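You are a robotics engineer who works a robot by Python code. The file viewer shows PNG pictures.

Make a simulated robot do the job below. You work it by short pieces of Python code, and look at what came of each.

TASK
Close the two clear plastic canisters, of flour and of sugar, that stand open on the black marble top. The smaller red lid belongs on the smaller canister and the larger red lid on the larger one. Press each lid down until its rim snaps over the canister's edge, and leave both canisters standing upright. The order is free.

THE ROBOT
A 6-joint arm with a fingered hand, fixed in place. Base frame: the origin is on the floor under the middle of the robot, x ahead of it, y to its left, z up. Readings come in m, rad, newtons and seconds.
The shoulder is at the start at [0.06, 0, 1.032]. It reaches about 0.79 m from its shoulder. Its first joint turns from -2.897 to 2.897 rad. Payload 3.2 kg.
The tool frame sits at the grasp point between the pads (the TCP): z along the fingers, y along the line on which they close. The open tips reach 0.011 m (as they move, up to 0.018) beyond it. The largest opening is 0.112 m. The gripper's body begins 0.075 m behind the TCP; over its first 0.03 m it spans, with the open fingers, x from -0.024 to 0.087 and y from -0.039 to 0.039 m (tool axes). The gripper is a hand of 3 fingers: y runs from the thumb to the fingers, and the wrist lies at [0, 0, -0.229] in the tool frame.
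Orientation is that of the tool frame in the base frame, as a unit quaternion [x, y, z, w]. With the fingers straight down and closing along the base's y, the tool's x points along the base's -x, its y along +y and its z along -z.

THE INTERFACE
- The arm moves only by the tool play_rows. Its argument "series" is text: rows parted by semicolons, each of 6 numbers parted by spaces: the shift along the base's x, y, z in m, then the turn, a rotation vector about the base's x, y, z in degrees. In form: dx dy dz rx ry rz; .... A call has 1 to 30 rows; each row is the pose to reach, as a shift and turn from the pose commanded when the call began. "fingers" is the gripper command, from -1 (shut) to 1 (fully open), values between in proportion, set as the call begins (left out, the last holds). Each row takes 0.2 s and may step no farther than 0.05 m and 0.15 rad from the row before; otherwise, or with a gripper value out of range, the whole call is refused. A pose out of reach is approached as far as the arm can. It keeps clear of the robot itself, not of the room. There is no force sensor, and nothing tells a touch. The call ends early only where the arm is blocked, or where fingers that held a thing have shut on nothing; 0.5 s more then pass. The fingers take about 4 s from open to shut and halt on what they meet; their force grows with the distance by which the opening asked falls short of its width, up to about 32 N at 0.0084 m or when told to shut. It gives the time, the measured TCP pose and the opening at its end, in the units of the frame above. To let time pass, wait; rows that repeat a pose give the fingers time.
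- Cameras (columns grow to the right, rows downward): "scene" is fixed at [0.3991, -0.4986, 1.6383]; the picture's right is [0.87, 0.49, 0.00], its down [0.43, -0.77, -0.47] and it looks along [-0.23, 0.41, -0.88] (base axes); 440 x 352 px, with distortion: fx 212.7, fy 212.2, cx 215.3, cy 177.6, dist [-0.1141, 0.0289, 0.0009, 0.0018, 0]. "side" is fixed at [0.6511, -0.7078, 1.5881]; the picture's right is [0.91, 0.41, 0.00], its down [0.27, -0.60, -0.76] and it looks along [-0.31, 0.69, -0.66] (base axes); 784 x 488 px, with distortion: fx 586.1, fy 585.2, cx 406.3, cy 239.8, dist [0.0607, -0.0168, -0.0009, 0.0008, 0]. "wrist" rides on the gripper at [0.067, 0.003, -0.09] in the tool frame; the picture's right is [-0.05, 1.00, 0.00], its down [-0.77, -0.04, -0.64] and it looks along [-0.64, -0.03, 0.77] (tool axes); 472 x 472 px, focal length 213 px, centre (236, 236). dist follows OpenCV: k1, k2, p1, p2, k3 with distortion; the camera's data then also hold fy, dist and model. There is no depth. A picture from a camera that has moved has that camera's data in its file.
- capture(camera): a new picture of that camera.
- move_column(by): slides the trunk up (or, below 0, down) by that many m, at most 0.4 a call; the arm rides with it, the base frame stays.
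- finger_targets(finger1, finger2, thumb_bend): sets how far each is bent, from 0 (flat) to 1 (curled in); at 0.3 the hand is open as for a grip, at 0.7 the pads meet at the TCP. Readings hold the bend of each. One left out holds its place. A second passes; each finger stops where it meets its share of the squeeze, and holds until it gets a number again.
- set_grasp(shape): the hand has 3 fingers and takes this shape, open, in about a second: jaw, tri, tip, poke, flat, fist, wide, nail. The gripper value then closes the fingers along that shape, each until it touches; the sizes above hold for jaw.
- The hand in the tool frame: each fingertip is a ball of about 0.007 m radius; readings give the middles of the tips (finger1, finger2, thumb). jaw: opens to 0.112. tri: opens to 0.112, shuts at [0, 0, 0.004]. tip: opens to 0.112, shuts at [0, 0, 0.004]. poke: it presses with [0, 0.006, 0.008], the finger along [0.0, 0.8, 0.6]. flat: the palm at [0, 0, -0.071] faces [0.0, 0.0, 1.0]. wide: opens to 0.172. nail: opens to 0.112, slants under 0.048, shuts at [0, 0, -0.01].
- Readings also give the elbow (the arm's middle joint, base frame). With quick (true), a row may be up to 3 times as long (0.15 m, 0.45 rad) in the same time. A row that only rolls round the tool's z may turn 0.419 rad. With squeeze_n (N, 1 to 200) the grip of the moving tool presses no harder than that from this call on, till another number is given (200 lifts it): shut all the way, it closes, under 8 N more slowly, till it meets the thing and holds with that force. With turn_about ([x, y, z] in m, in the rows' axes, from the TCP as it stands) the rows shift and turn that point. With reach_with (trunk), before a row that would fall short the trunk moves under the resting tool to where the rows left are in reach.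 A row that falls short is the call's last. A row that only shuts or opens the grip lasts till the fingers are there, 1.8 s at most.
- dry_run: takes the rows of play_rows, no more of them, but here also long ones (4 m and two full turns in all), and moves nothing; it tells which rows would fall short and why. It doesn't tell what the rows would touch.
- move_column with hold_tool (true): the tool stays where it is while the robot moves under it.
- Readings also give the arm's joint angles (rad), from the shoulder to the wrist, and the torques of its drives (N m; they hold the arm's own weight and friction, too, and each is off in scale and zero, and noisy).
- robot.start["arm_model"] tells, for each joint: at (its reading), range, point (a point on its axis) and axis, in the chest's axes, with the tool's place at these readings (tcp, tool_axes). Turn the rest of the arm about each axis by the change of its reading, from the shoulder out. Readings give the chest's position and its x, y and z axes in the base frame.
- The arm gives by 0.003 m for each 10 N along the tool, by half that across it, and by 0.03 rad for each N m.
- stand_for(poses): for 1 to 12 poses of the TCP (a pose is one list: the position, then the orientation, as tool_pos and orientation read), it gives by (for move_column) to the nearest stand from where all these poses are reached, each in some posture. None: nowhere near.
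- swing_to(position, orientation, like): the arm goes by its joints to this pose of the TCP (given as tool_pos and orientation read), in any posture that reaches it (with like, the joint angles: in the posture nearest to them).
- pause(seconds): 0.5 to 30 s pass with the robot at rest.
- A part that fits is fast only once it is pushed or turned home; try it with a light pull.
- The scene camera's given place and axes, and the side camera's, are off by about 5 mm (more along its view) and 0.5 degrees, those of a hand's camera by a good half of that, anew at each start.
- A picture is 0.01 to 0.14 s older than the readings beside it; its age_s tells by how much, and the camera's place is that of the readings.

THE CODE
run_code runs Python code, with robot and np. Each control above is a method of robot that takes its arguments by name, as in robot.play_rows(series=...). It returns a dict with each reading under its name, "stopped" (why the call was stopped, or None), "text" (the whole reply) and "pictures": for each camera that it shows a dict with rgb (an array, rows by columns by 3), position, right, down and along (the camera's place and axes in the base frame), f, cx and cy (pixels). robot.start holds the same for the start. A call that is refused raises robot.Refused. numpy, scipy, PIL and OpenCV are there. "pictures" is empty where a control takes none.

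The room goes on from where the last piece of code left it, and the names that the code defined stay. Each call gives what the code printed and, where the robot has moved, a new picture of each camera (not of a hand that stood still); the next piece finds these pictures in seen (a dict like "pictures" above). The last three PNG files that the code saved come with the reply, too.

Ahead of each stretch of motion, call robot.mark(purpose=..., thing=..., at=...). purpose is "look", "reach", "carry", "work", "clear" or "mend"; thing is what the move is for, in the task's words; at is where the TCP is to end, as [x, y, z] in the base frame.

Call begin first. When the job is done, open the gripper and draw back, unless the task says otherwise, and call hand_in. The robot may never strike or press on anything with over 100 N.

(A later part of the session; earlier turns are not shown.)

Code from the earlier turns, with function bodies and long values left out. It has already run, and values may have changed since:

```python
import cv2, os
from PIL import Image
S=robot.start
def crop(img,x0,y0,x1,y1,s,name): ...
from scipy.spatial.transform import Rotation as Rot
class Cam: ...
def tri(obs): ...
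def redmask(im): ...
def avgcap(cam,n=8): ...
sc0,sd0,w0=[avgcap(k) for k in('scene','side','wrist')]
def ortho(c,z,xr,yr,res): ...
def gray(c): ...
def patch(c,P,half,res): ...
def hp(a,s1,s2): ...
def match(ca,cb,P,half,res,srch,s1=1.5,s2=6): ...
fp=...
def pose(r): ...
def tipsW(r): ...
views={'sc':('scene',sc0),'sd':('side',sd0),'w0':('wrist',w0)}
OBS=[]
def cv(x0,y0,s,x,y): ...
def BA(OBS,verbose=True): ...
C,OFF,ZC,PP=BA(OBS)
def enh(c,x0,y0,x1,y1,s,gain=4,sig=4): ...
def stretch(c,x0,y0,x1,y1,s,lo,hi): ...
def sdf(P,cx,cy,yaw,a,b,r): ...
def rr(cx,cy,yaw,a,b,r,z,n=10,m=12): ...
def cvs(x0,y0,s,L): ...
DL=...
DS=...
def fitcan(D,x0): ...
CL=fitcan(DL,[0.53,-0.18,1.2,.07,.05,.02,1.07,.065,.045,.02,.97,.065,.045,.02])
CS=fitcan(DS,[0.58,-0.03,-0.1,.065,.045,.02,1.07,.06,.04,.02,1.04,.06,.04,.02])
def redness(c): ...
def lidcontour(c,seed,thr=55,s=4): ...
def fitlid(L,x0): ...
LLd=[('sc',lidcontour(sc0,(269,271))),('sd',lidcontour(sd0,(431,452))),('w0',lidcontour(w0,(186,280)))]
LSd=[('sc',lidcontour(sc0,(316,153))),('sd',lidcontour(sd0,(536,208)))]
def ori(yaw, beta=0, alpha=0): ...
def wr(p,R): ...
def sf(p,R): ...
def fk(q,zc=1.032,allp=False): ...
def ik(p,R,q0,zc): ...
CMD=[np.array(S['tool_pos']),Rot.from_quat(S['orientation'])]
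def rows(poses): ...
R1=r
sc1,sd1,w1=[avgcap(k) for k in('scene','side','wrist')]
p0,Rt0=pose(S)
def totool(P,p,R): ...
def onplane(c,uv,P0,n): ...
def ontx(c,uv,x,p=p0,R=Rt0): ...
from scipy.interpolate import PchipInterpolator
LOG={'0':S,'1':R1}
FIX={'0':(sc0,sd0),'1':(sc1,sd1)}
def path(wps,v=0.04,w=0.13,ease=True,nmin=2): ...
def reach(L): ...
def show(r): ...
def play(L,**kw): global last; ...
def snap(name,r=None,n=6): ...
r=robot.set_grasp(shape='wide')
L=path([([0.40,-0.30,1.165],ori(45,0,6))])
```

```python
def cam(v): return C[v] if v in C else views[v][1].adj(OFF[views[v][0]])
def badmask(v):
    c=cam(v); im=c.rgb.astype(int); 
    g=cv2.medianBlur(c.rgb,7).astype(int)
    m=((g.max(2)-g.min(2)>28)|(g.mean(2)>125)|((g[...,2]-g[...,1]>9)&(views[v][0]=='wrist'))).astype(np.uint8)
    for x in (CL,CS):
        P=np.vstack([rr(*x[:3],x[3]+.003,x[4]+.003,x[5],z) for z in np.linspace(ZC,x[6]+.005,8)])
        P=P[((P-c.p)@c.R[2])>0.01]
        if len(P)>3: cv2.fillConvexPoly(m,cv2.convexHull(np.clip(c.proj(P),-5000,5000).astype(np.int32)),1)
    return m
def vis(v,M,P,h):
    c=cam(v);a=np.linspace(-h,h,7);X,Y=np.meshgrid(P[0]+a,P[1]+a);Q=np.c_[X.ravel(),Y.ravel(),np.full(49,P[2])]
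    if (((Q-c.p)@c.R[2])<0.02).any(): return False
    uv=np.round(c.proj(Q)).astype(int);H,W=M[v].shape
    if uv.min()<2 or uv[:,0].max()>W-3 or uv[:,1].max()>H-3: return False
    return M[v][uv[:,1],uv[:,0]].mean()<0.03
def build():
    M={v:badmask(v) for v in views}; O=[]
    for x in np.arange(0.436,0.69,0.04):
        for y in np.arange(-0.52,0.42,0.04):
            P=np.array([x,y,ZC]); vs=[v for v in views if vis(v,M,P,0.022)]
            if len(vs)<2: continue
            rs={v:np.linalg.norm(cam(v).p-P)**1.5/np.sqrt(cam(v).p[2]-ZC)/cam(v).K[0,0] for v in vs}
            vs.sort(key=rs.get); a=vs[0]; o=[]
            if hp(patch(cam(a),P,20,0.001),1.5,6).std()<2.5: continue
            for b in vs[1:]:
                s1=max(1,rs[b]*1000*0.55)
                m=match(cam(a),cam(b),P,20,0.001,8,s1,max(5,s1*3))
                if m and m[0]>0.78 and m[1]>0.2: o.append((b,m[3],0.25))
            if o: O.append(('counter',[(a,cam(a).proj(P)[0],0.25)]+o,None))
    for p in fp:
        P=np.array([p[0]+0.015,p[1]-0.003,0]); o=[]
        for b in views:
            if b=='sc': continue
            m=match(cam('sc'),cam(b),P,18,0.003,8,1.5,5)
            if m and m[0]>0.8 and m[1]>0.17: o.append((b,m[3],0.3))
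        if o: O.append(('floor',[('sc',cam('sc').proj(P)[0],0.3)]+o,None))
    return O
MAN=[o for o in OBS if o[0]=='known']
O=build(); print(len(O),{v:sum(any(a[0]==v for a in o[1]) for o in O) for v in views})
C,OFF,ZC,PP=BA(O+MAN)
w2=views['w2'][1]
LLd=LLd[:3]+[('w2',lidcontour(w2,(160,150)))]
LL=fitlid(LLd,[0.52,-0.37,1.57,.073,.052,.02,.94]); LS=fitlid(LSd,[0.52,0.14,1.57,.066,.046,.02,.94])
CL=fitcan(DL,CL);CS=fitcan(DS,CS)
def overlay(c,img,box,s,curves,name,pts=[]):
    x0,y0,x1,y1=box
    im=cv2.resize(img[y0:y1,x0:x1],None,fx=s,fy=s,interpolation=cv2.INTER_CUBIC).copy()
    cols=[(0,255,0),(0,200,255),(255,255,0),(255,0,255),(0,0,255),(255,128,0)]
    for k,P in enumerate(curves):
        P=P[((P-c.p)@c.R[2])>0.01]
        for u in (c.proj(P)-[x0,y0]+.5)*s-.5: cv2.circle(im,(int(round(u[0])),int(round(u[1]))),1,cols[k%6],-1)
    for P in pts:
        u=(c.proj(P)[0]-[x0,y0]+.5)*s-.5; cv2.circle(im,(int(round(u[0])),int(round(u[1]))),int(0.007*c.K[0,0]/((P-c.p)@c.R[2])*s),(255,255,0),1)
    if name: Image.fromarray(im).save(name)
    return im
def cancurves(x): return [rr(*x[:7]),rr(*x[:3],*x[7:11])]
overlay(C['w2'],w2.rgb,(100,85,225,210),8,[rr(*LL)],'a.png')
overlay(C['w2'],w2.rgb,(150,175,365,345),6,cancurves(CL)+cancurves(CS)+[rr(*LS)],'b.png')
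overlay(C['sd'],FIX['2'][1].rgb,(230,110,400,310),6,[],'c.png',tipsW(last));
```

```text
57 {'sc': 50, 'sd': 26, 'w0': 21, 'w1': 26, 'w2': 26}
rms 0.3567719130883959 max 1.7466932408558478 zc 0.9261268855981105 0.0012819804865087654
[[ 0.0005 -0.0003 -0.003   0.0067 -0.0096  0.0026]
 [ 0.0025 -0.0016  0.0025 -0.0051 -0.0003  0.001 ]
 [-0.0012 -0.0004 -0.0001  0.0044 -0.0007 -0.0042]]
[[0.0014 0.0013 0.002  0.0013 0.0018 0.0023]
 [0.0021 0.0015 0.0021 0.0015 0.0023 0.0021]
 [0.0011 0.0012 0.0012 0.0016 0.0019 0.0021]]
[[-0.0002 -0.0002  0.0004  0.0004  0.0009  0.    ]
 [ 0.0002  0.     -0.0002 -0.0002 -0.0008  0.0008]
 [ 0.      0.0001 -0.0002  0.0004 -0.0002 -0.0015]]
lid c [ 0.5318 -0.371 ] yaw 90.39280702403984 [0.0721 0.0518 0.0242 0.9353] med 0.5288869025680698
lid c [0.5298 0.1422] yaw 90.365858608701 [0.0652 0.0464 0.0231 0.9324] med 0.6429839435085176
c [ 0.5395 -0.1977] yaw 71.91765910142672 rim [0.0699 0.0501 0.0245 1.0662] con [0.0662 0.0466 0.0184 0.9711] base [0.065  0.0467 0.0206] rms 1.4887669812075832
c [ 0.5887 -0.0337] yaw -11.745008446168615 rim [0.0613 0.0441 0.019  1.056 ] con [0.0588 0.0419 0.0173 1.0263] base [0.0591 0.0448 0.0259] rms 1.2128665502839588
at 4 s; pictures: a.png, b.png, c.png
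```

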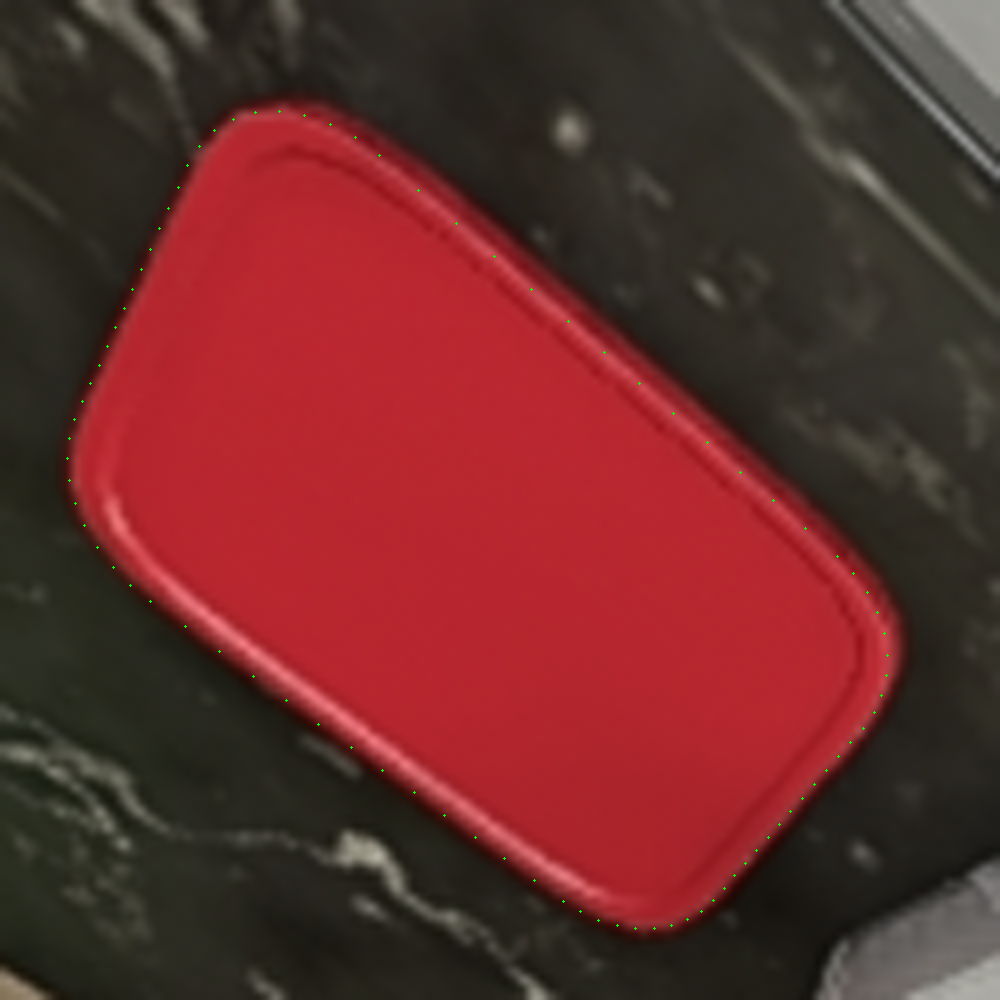

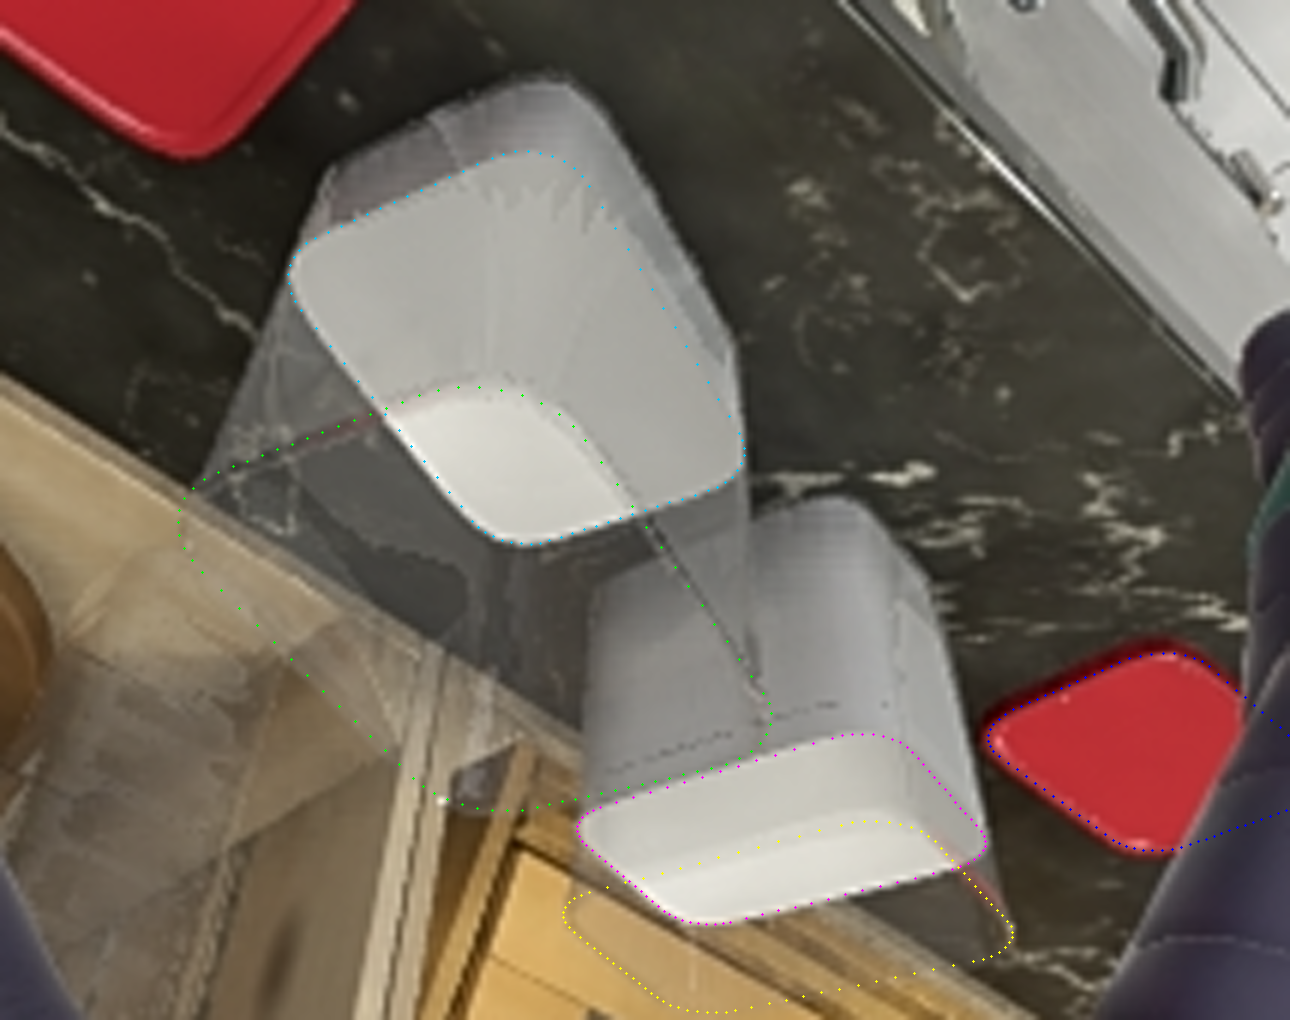

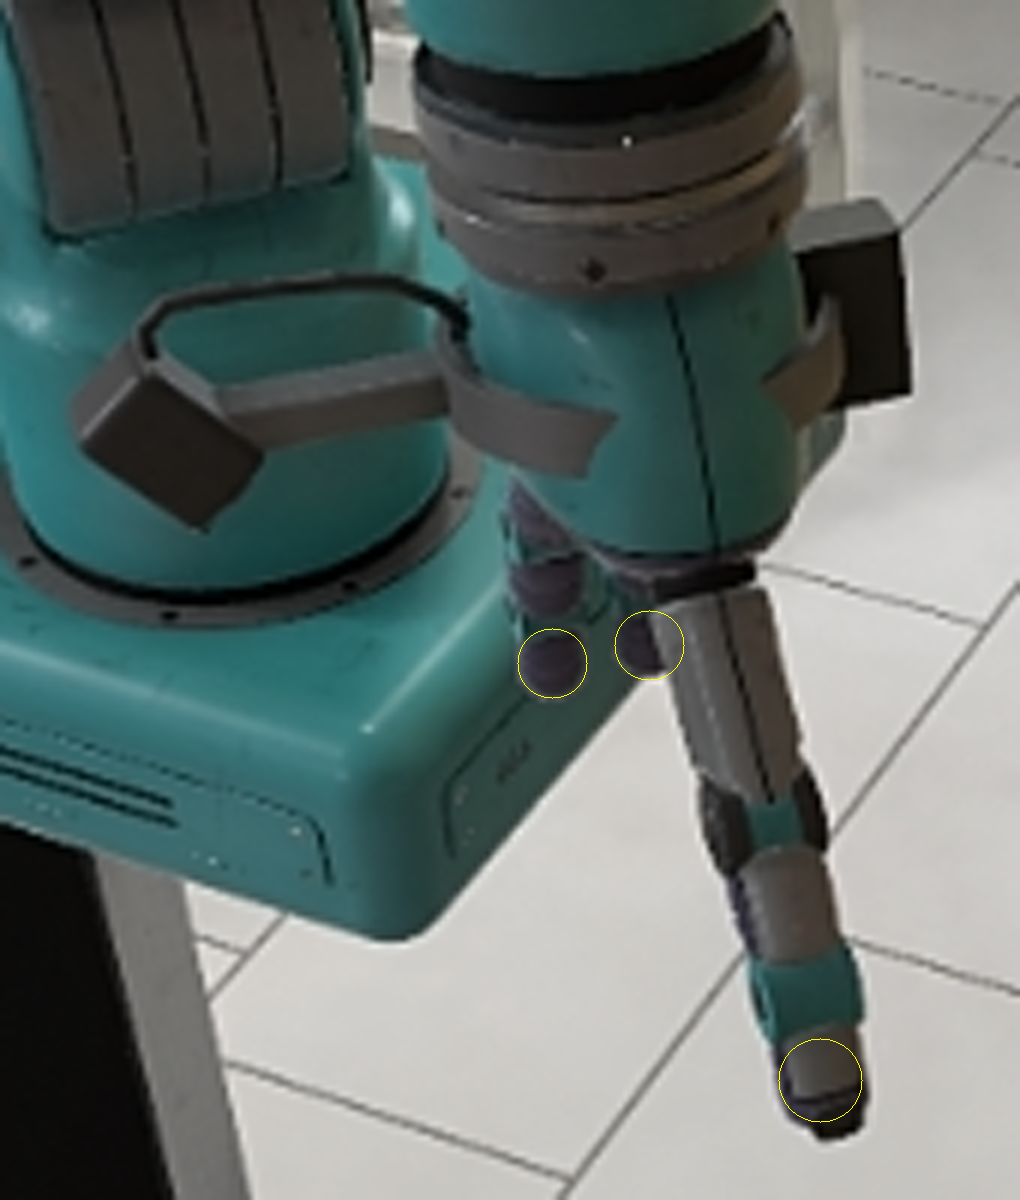

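```python
T2=tipsW(last)
MAN+= [('known',[('sd',cv(230,110,6,552,664),0.4)],T2[0]),('known',[('sd',cv(230,110,6,647,644),0.5)],T2[1])]
FT=np.array([0,0.0705,0.0])
def tcp_for(Ptip,R,off=FT): return np.array(Ptip)-R.apply(off)
Ra=ori(90,0,28); pa=tcp_for([0.503,-0.371,0.970],Ra)
L=path([([0.48,-0.362,1.09],ori(78,0,20)),(pa,Ra)]); print(len(L),reach(L),pa)
robot.mark(purpose='reach',thing='larger red lid',at=pa.tolist())
play(L); snap('3');
```

```text
10 0.5528084416295995 [ 0.5652 -0.371   1.0031]
t 6.9 stopped None pos [ 0.565  -0.3678  1.0027] err [-0.2478  3.2    -0.3977] roterr [-0.0786  0.0848 -0.0196] gap 0.1266 bend [0.21, 0.21, 0.17]
 tips [[0.0103, 0.071, -0.0013], [-0.0099, 0.0714, -0.0009], [-0.0003, -0.073, -0.0028]] 
 tipsW [[0.5016, -0.3781, 0.9706], [0.5015, -0.3579, 0.9701], [0.6282, -0.3675, 1.0393]] 
 q [0.749, 1.103, 0.0, 0.618, 0.017, 1.269, 1.92] tau [-0.26, -14.8, 0.22, -4.27, 0.09, -0.17, 0.09] chest [-0.0, 0.0005, 1.1065]
at 7 s; pictures: scene, wrist, side
```

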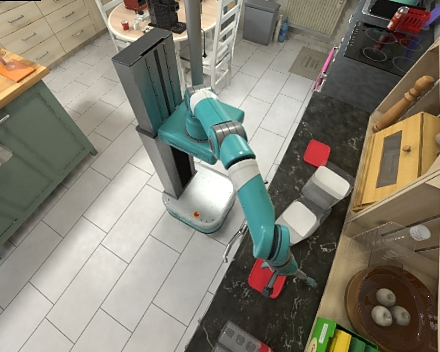

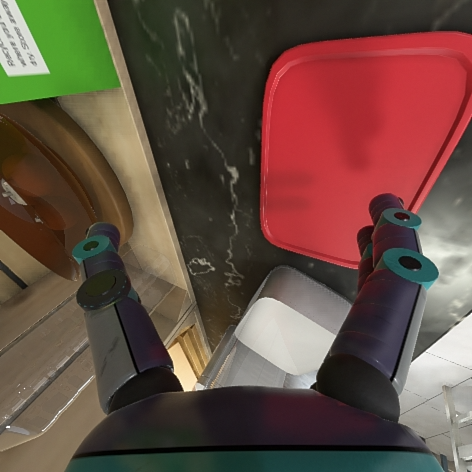

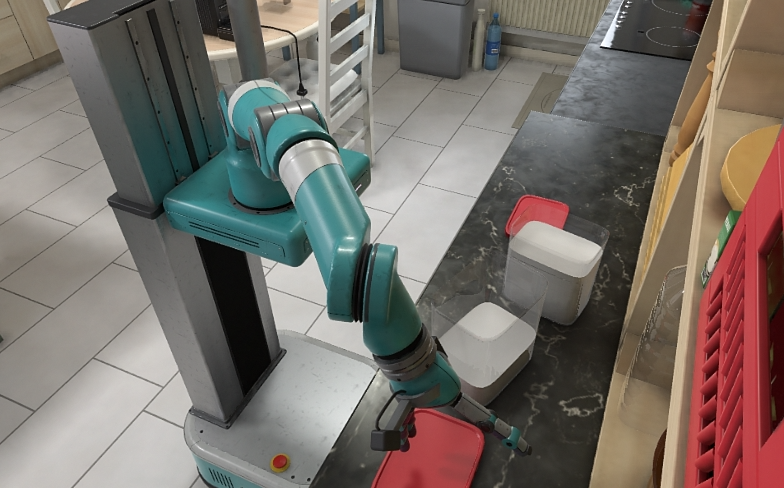

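```python
O=build(); print(len(O),{v:sum(any(a[0]==v for a in o[1]) for o in O) for v in views})
C,OFF,ZC,PP=BA(O+MAN)
w3=views['w3'][1]
uv=lidcontour(w3,(330,130),thr=45); uv=uv[~((uv[:,0]>350)&(uv[:,1]>185)&(uv[:,0]<425))]
LLd=LLd[:4]+[('w3',uv)]
LL=fitlid(LLd,[0.52,-0.37,1.57,.073,.052,.02,.94])
overlay(C['w3'],w3.rgb,(240,15,472,285),5,[rr(*LL),rr(*LL[:6],ZC)],'a.png',tipsW(last))
overlay(C['sd'],sd0.rgb,(360,395,500,488),9,[rr(*LL),rr(*LL[:6],ZC)],'b.png');
overlay(C['sd'],FIX['3'][1].rgb,(350,340,560,488),6,[],'c.png',tipsW(last));
```

```text
57 {'sc': 46, 'sd': 25, 'w0': 23, 'w1': 35, 'w2': 28, 'w3': 10}
rms 0.36276426556236924 max 1.7555850178696346 zc 0.9246564562280747 0.001001774844663025
[[ 0.0006  0.0008 -0.0015  0.0059 -0.0088  0.001 ]
 [ 0.0023 -0.0011  0.0034 -0.0051  0.0001 -0.0021]
 [-0.0015 -0.0012  0.0009  0.0031 -0.0001 -0.0051]]
[[0.0012 0.001  0.0015 0.0011 0.0016 0.002 ]
 [0.0016 0.001  0.0014 0.0012 0.002  0.0017]
 [0.0008 0.0008 0.001  0.0013 0.0016 0.0019]]
[[-0.0001 -0.0001  0.0004  0.0004  0.0009 -0.0001]
 [ 0.0003  0.0001 -0.0002 -0.0002 -0.0007  0.0009]
 [ 0.0002 -0.0001 -0.0003 -0.0001 -0.0011 -0.0023]
 [-0.0004  0.0001  0.0001  0.0003  0.001   0.0004]]
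lid c [ 0.5303 -0.3716] yaw 90.00482218719806 [0.072  0.0516 0.0244 0.9344] med 0.3285017469283197
at 7 s; pictures: a.png, b.png, c.png
```

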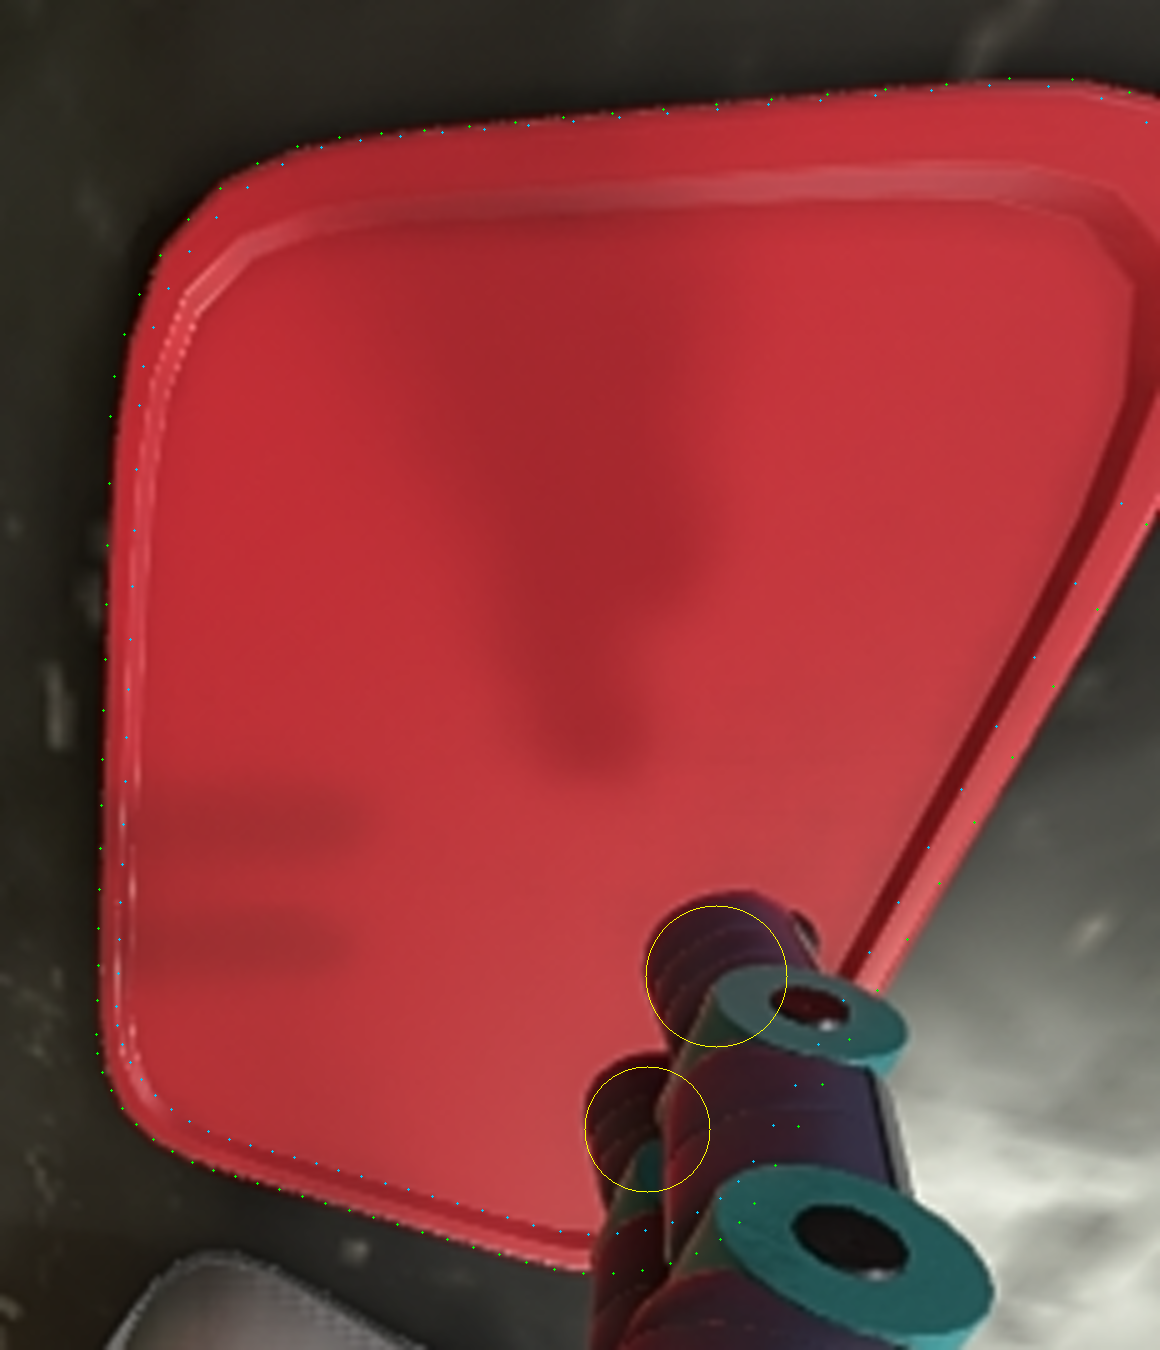

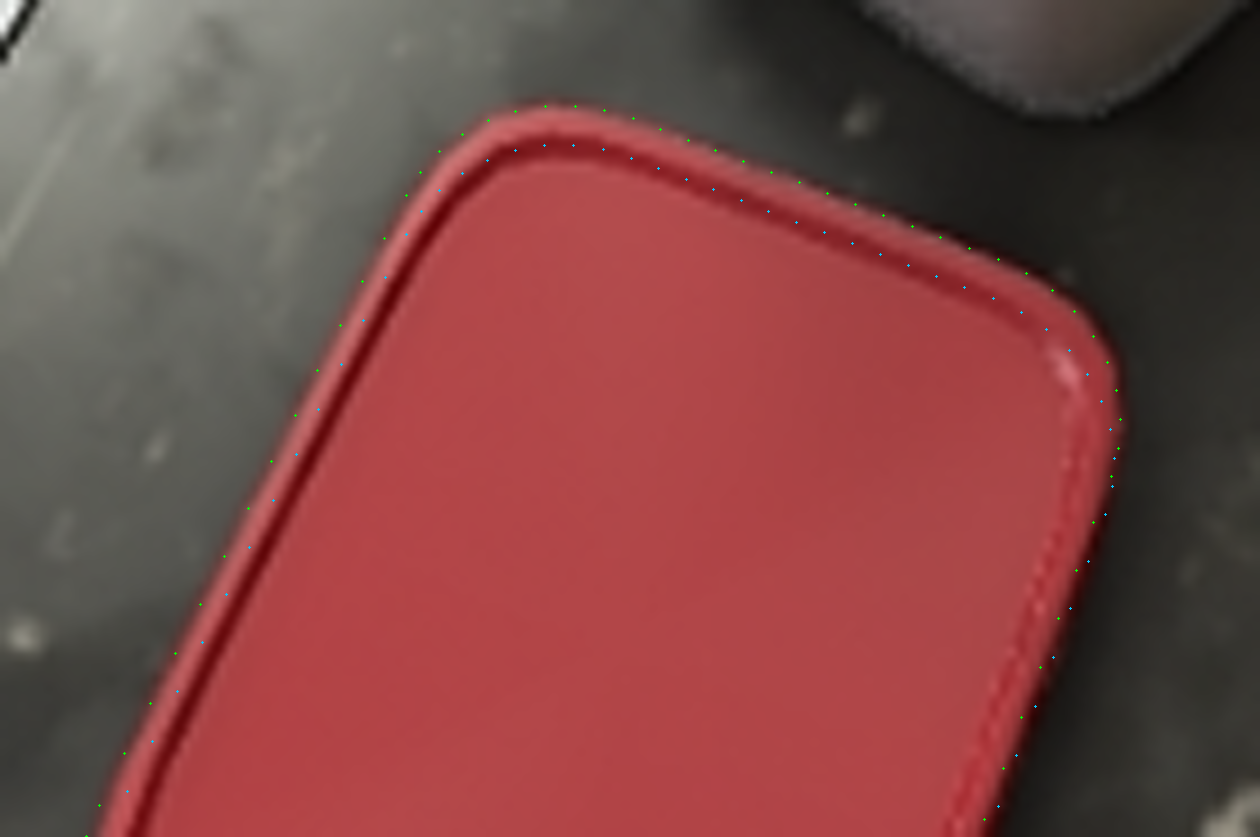

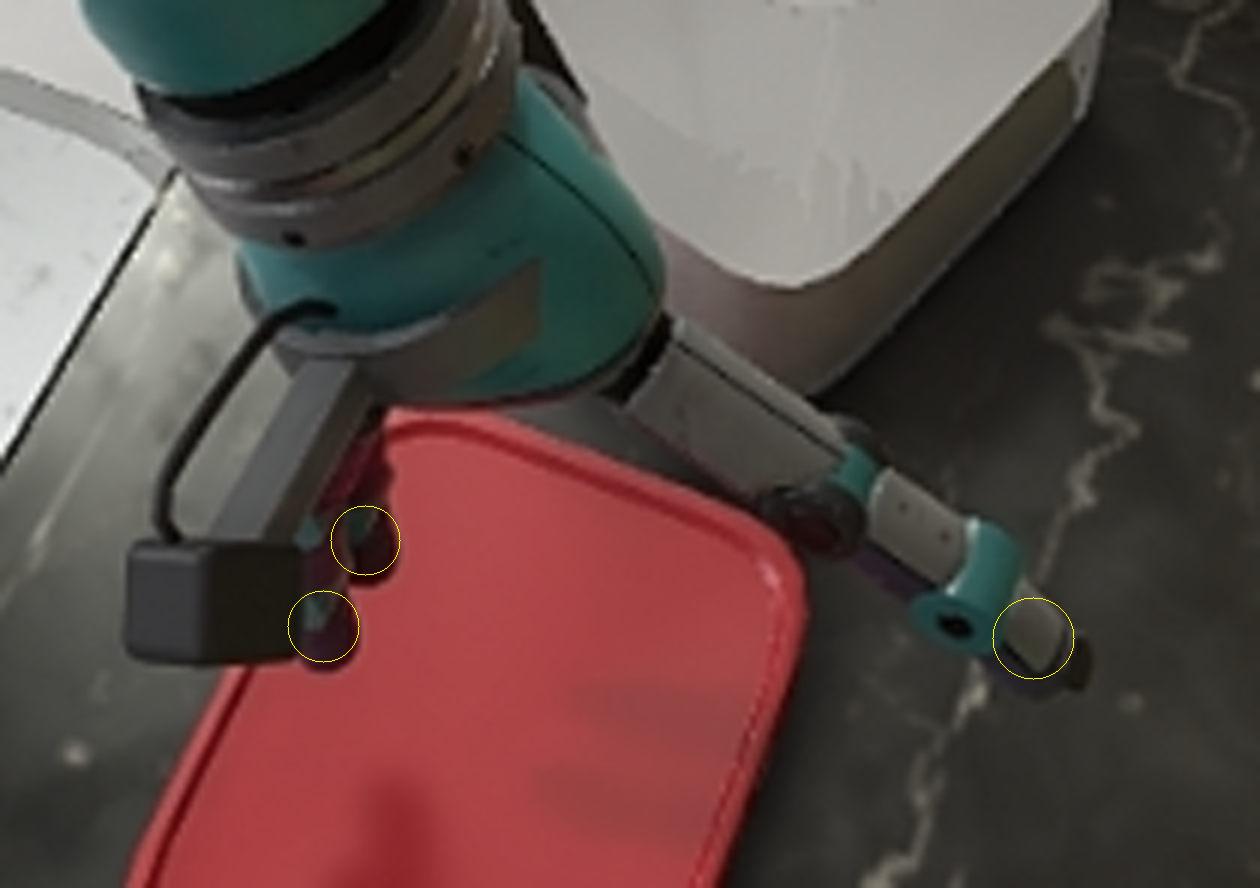

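```python
pb=tcp_for([0.500,-0.3745,0.9375],Ra)
robot.mark(purpose='reach',thing='larger red lid',at=pb.tolist())
L=path([(pb,Ra)],v=0.014); print(len(L),reach(L))
play(L);
```

```text
4 0.551898490197598
t 8.0 stopped None pos [ 0.561  -0.3747  0.9744] err [-1.2478 -0.2     3.8023] roterr [-0.2163  0.2616 -0.1374] gap 0.1265 bend [0.23, 0.23, 0.17]
 tips [[0.0096, 0.0695, 0.0], [-0.0099, 0.0703, -0.0002], [-0.0003, -0.073, -0.0028]] 
 tipsW [[0.4995, -0.3843, 0.9421], [0.4987, -0.3648, 0.9418], [0.6243, -0.3744, 1.0109]] 
 q [0.757, 1.122, 0.0, 0.686, 0.065, 1.175, 1.909] tau [0.84, -9.38, 0.2, -1.97, -0.82, -0.24, -0.08] chest [-0.0007, 0.001, 1.1068]
at 8 s; pictures: scene, wrist, side
```

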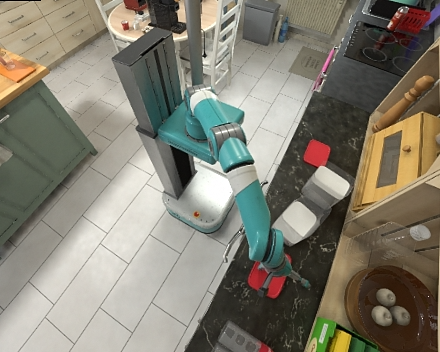

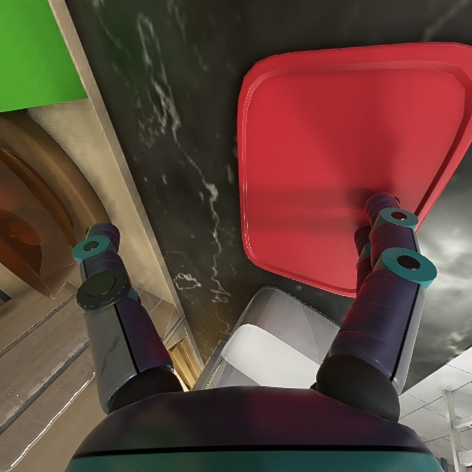

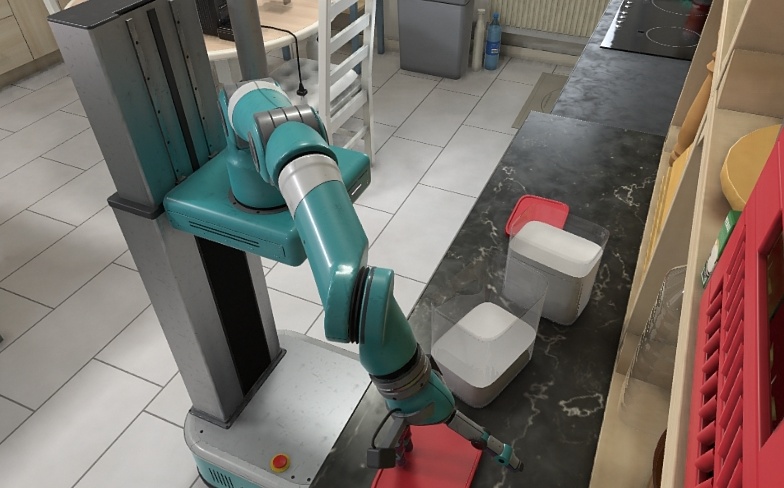

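```python
robot.mark(purpose='work',thing='larger red lid',at=tcp_for([0.437,-0.364,0.9395],ori(90,0,16)).tolist())
L=[]
for s in (0.06,0.18,0.34,0.5,0.66,0.82,0.94,1):
    R=ori(90,0,28-12*s); L.append((tcp_for([0.5-0.063*s,-0.3745+0.0105*s,0.9395],R),R))
print(reach(L)); play(L); snap('4');
```

```text
0.5474398352900244
t 10.1 stopped None pos [ 0.5049 -0.3635  0.9577] err [ 0.1311  0.5    -1.2324] roterr [0.1492 0.072  0.1028] gap 0.1295 bend [0.21, 0.2, 0.17]
 tips [[0.0098, 0.0716, -0.0015], [-0.0097, 0.0716, -0.0016], [-0.0003, -0.073, -0.0028]] 
 tipsW [[0.4357, -0.3734, 0.9395], [0.4356, -0.3539, 0.9396], [0.5743, -0.3631, 0.9804]] 
 q [0.759, 1.019, 0.0, 0.887, -0.119, 1.227, 1.95] tau [0.03, -13.86, 0.11, -3.6, 0.1, 0.01, 0.03] chest [-0.0009, 0.0008, 1.1063]
at 10 s; pictures: scene, wrist, side
```

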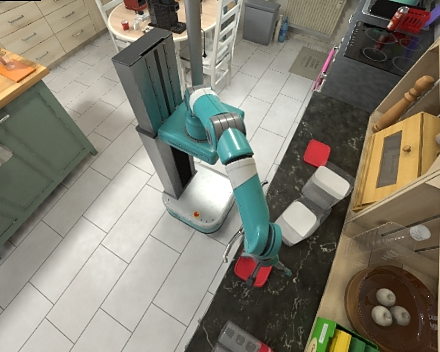

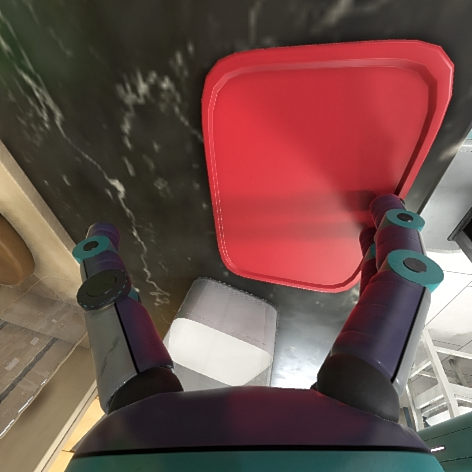

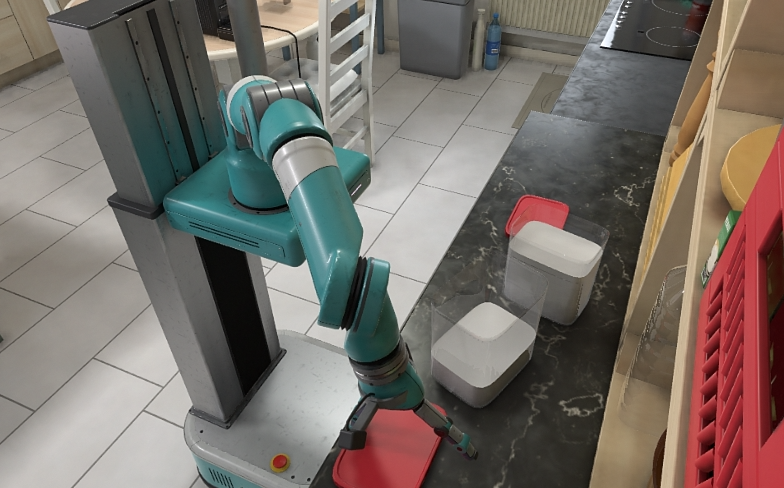

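```python
O=build(); print(len(O),{v:sum(any(a[0]==v for a in o[1]) for o in O) for v in views})
C,OFF,ZC,PP=BA(O+MAN)
LL0=fitlid(LLd,[0.52,-0.37,1.57,.073,.052,.02,.94])
w4=views['w4'][1]
uv=lidcontour(w4,(300,130),thr=45); uv=uv[~((uv[:,0]>350)&(uv[:,1]>185)&(uv[:,0]<425))]
uv2=lidcontour(FIX['4'][1],(400,465)); uv2=uv2[(uv2[:,1]>452)]
LL=fitlid([('w4',uv),('sd',uv2)],[0.475,-0.36,1.57,.073,.052,.02,.935])
overlay(C['w4'],w4.rgb,(185,25,472,310),4,[rr(*LL),rr(*LL[:6],ZC)],'a.png',tipsW(last))
p,R=pose(last)
print('f1 joints w',ontx(C['w4'],[(414,264),(403,218)],0.019,p,R))
print('th joints w',ontx(C['w4'],[(101,285),(91,246)],0.009,p,R))
print('f1 joints w0',ontx(C['w0'],[(389.5,256),(375.5,211)],0.019))
print('th joints w0',ontx(C['w0'],[(113,281),(113.5,238)],0.009))
print('counter edges',C['sd'].onz([(380,365),(500,163)],ZC))
```

```text
59 {'sc': 49, 'sd': 27, 'w0': 23, 'w1': 34, 'w2': 28, 'w3': 11, 'w4': 4}
rms 0.36715470404746686 max 1.810502874186427 zc 0.9247937724956952 0.0009972070345468647
[[ 0.0005  0.0005 -0.0002  0.0062 -0.0096  0.0009]
 [ 0.0016 -0.0015  0.0042 -0.0046 -0.0007 -0.0018]
 [-0.0011 -0.0014  0.0016  0.0037 -0.0001 -0.0056]]
[[0.0012 0.001  0.0014 0.0011 0.0016 0.0019]
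 [0.0016 0.001  0.0013 0.0012 0.002  0.0016]
 [0.0008 0.0008 0.001  0.0013 0.0016 0.0018]]
[[-0.0001 -0.0001  0.0004  0.0004  0.0008  0.    ]
 [ 0.0002  0.0001 -0.0002 -0.0002 -0.0008  0.0009]
 [ 0.0002  0.     -0.0004  0.0001 -0.0007 -0.0018]
 [-0.0007  0.0004  0.0001  0.001   0.0014  0.001 ]
 [ 0.0002 -0.0005  0.0001 -0.0007 -0.0006 -0.001 ]]
lid c [ 0.5303 -0.371 ] yaw 90.0421696718136 [0.0719 0.0516 0.0244 0.9343] med 0.3154257969954846
lid c [ 0.4788 -0.3642] yaw 89.8528050146297 [0.0703 0.0504 0.0235 0.937 ] med 0.21785800421170176
f1 joints w [[ 0.019   0.051  -0.0485]
 [ 0.019   0.0615 -0.0256]]
th joints w [[ 0.009  -0.0498 -0.0438]
 [ 0.009  -0.0649 -0.0222]]
f1 joints w0 [[ 0.019   0.0462 -0.0435]
 [ 0.019   0.0541 -0.0193]]
th joints w0 [[ 0.009  -0.0446 -0.041 ]
 [ 0.009  -0.0553 -0.0168]]
counter edges [[ 0.4121 -0.2587  0.9248]
 [ 0.4136  0.296   0.9248]]
at 10 s; pictures: a.png
```

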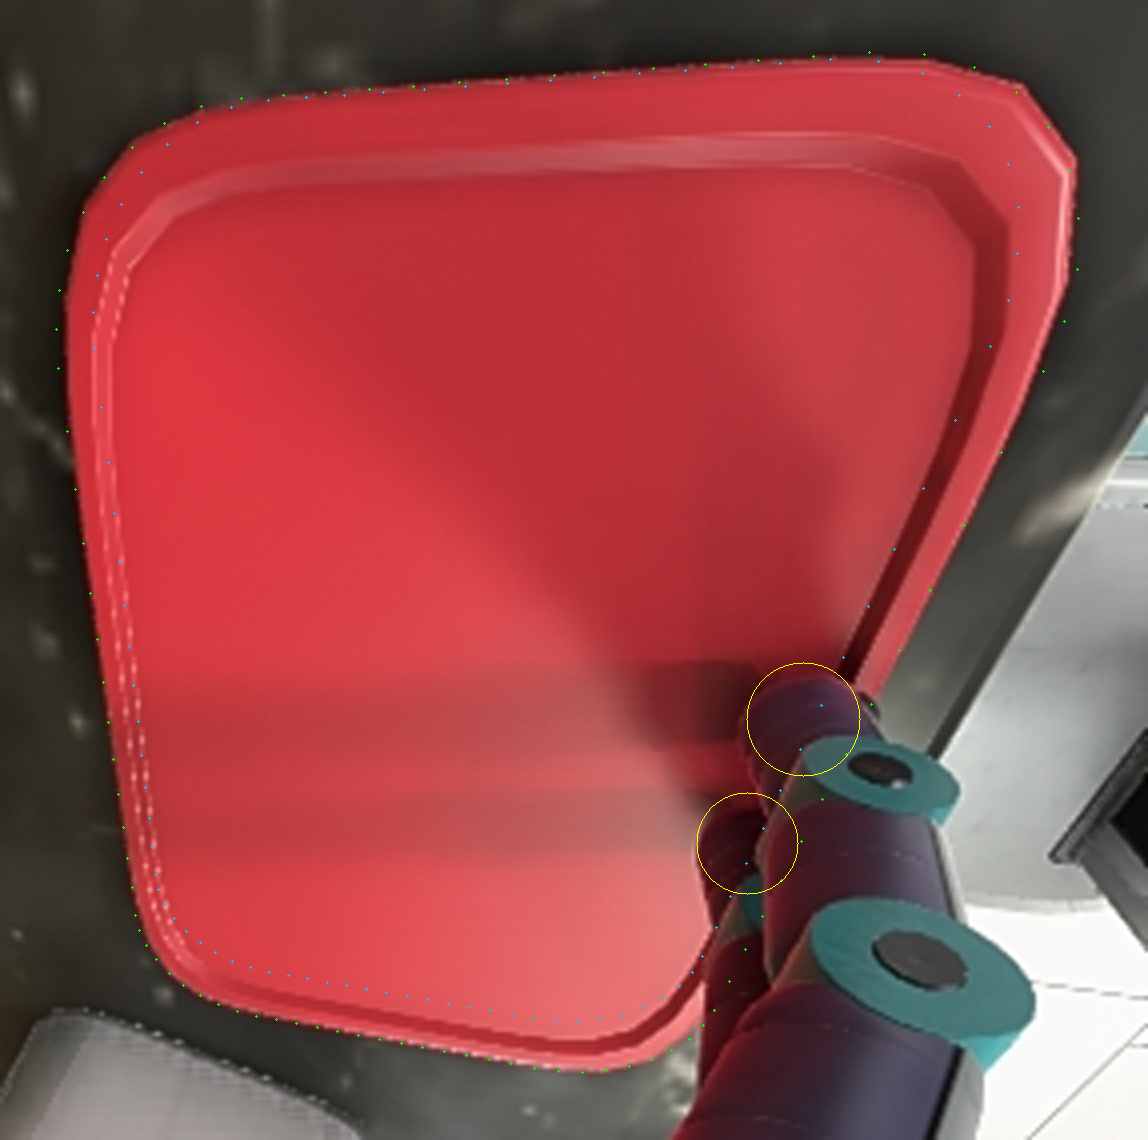

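```python
Rg=ori(90,0,-0.3); pg=np.array([0.4788,-0.360,0.9372])
robot.mark(purpose='reach',thing='larger red lid',at=pg.tolist())
L=[(tcp_for([0.436,-0.364,0.949],ori(90,0,14)),ori(90,0,14)),
   (tcp_for([0.428,-0.363,0.954],ori(90,0,9)),ori(90,0,9)),
   (tcp_for([0.415,-0.361,0.954],ori(90,0,4)),ori(90,0,4)),
   (pg+[0,0,0.014],ori(90,0,1)),(pg+[0,0,0.006],Rg),(pg,Rg)]
print(reach(L)); play(L,fingers=0.37); snap('5');
```

```text
0.5570594829449508
t 11.9 stopped None pos [ 0.4792 -0.3605  0.9372] err [ 0.4 -0.5  0. ] roterr [-0.1617 -0.1379  0.1625] gap 0.1112 bend [0.26, 0.27, 0.31]
 tips [[0.0094, 0.066, 0.0022], [-0.0104, 0.0644, 0.0024], [-0.0002, -0.0662, 0.0012]] 
 tipsW [[0.4132, -0.3701, 0.9352], [0.4148, -0.3503, 0.935], [0.5454, -0.3601, 0.9358]] 
 q [0.709, 1.227, 0.0, 0.506, -0.518, 1.689, 1.92] tau [-0.38, -15.42, 0.18, -4.17, -0.04, -0.1, 0.09] chest [-0.0007, 0.0007, 1.1064]
at 14 s; pictures: scene, wrist, side
```

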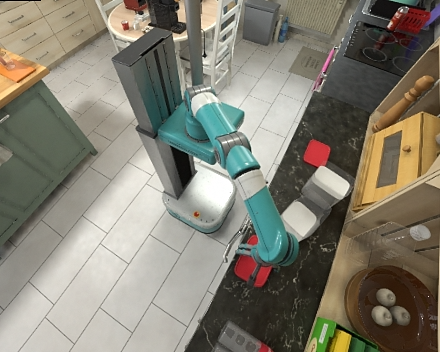

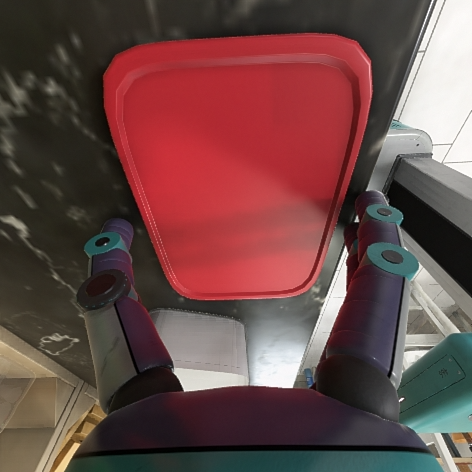

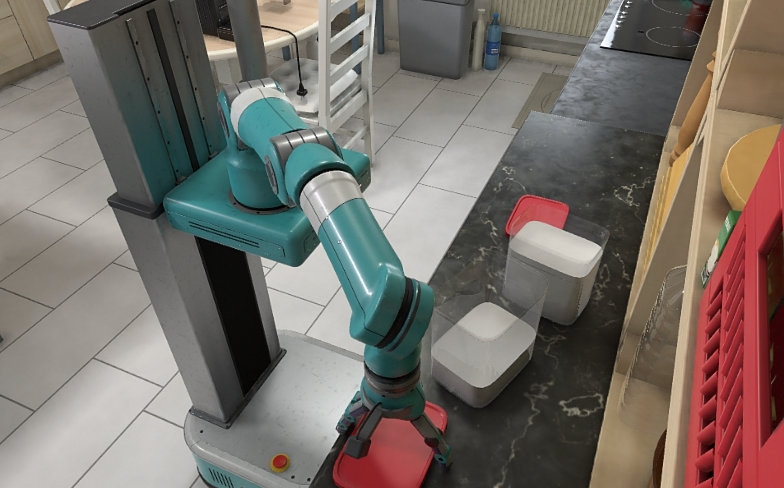

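```python
robot.mark(purpose='reach',thing='larger red lid',at=(pg+[0,0,-0.001]).tolist())
play([(pg+[0,0,-0.001],Rg)],fingers=-1,squeeze_n=10); snap('6')
crop(views['w6'][1].rgb,60,20,440,320,3,'a.png'); crop(FIX['6'][1].rgb,320,370,470,488,8,'b.png')
```

```text
t 15.1 stopped None pos [ 0.4792 -0.3608  0.9357] err [ 0.4 -0.8 -0.5] roterr [-0.1617 -0.1379  0.1625] gap 0.1021 bend [0.33, 0.33, 0.33]
 tips [[0.0104, 0.0581, 0.004], [-0.0094, 0.0584, 0.0042], [0.0004, -0.0576, 0.0038]] 
 tipsW [[0.4211, -0.3714, 0.9319], [0.4208, -0.3516, 0.9316], [0.5368, -0.361, 0.9317]] 
 q [0.709, 1.227, 0.0, 0.51, -0.515, 1.684, 1.922] tau [-0.15, -15.11, 0.18, -4.17, -0.1, -0.08, 0.06] chest [-0.0008, 0.0008, 1.1064]
at 15 s; pictures: scene, wrist, side, a.png, b.png
```

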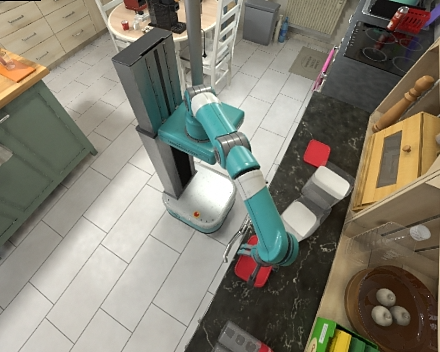

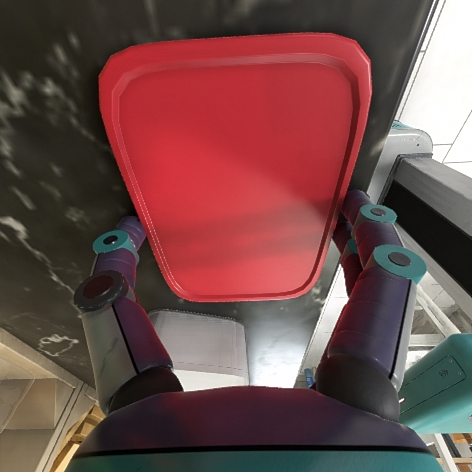

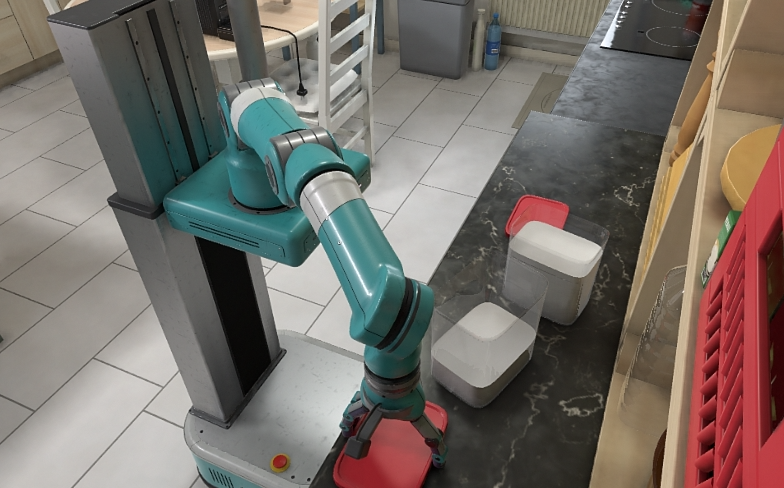

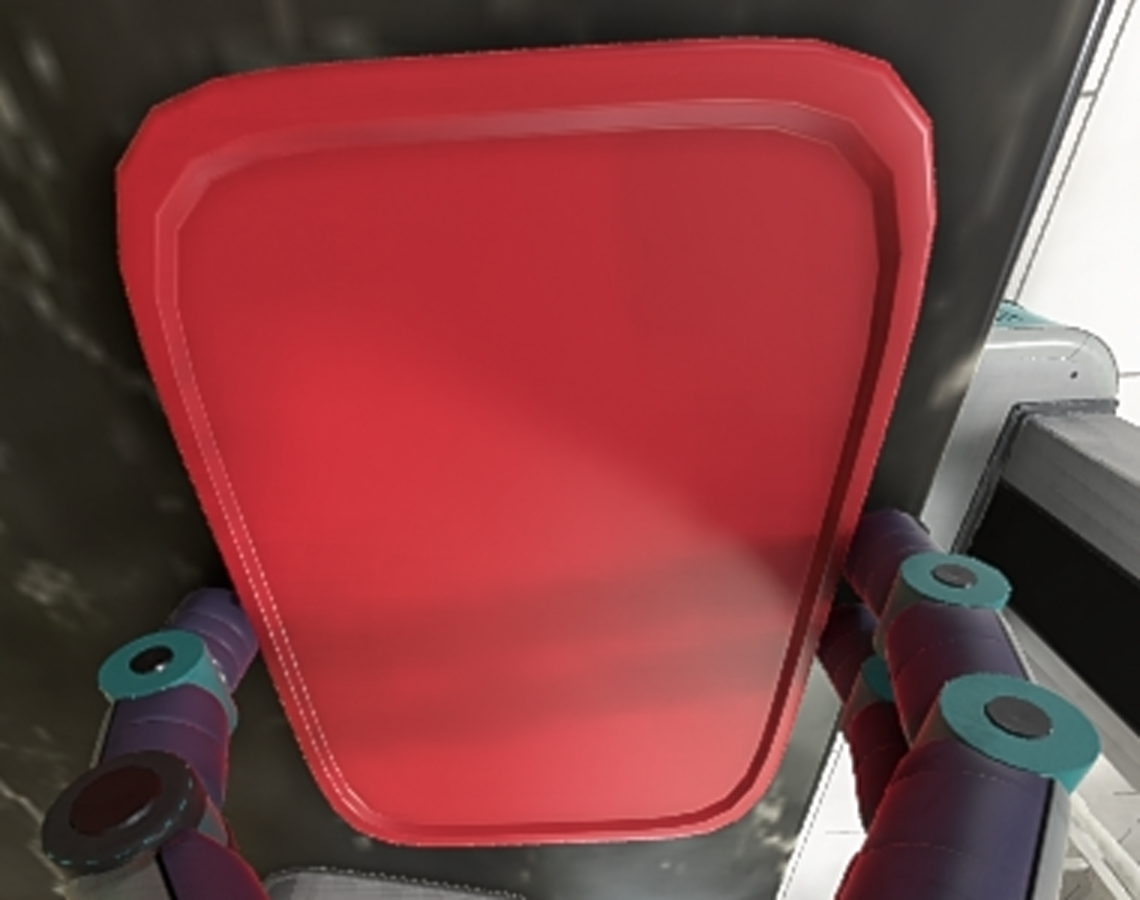

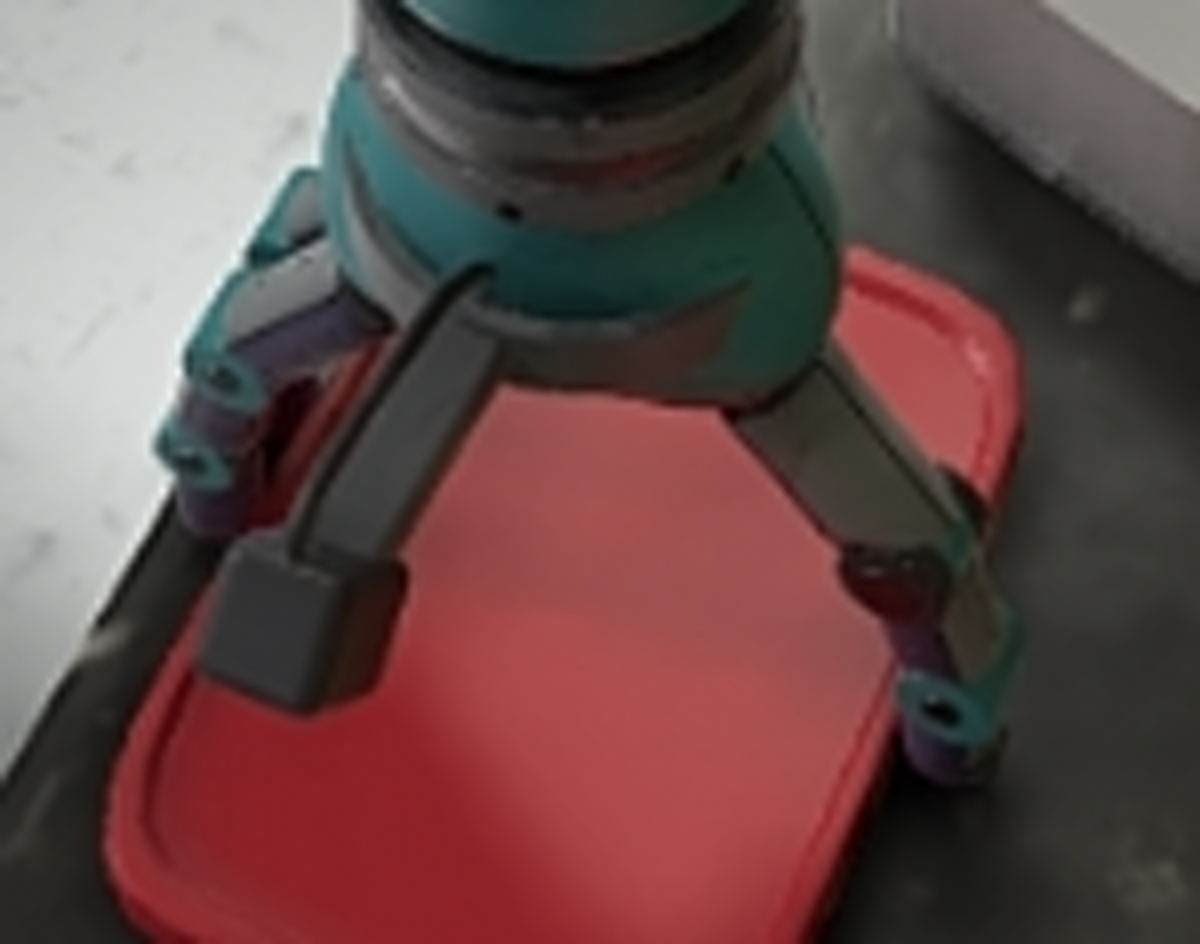

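```python
robot.mark(purpose='carry',thing='larger red lid',at=[0.47,-0.315,1.105])
L=path([([0.475,-0.359,0.96],ori(90,0,0)),([0.46,-0.35,1.05],ori(87,0,3)),([0.47,-0.315,1.105],ori(82,0,5))],v=0.035)
print(len(L),reach(L)); play(L); snap('7');
```

```text
7 0.5555032667426378
t 16.9 stopped None pos [ 0.4702 -0.3131  1.1039] err [ 0.2  1.9 -1.1] roterr [ 0.1815 -0.0482  0.0564] gap 0.101 bend [0.34, 0.34, 0.34]
 tips [[0.0103, 0.0565, 0.0053], [-0.0092, 0.0577, 0.0057], [-0.0002, -0.0578, 0.0036]] 
 tipsW [[0.4135, -0.3156, 1.0936], [0.415, -0.2961, 1.0932], [0.5276, -0.3209, 1.1054]] 
 q [0.672, 0.826, 0.0, 0.686, -0.557, 1.89, 2.002] tau [0.07, -12.69, 0.01, -4.26, -0.11, -0.04, 0.0] chest [-0.0008, 0.0008, 1.1064]
at 17 s; pictures: scene, wrist, side
```

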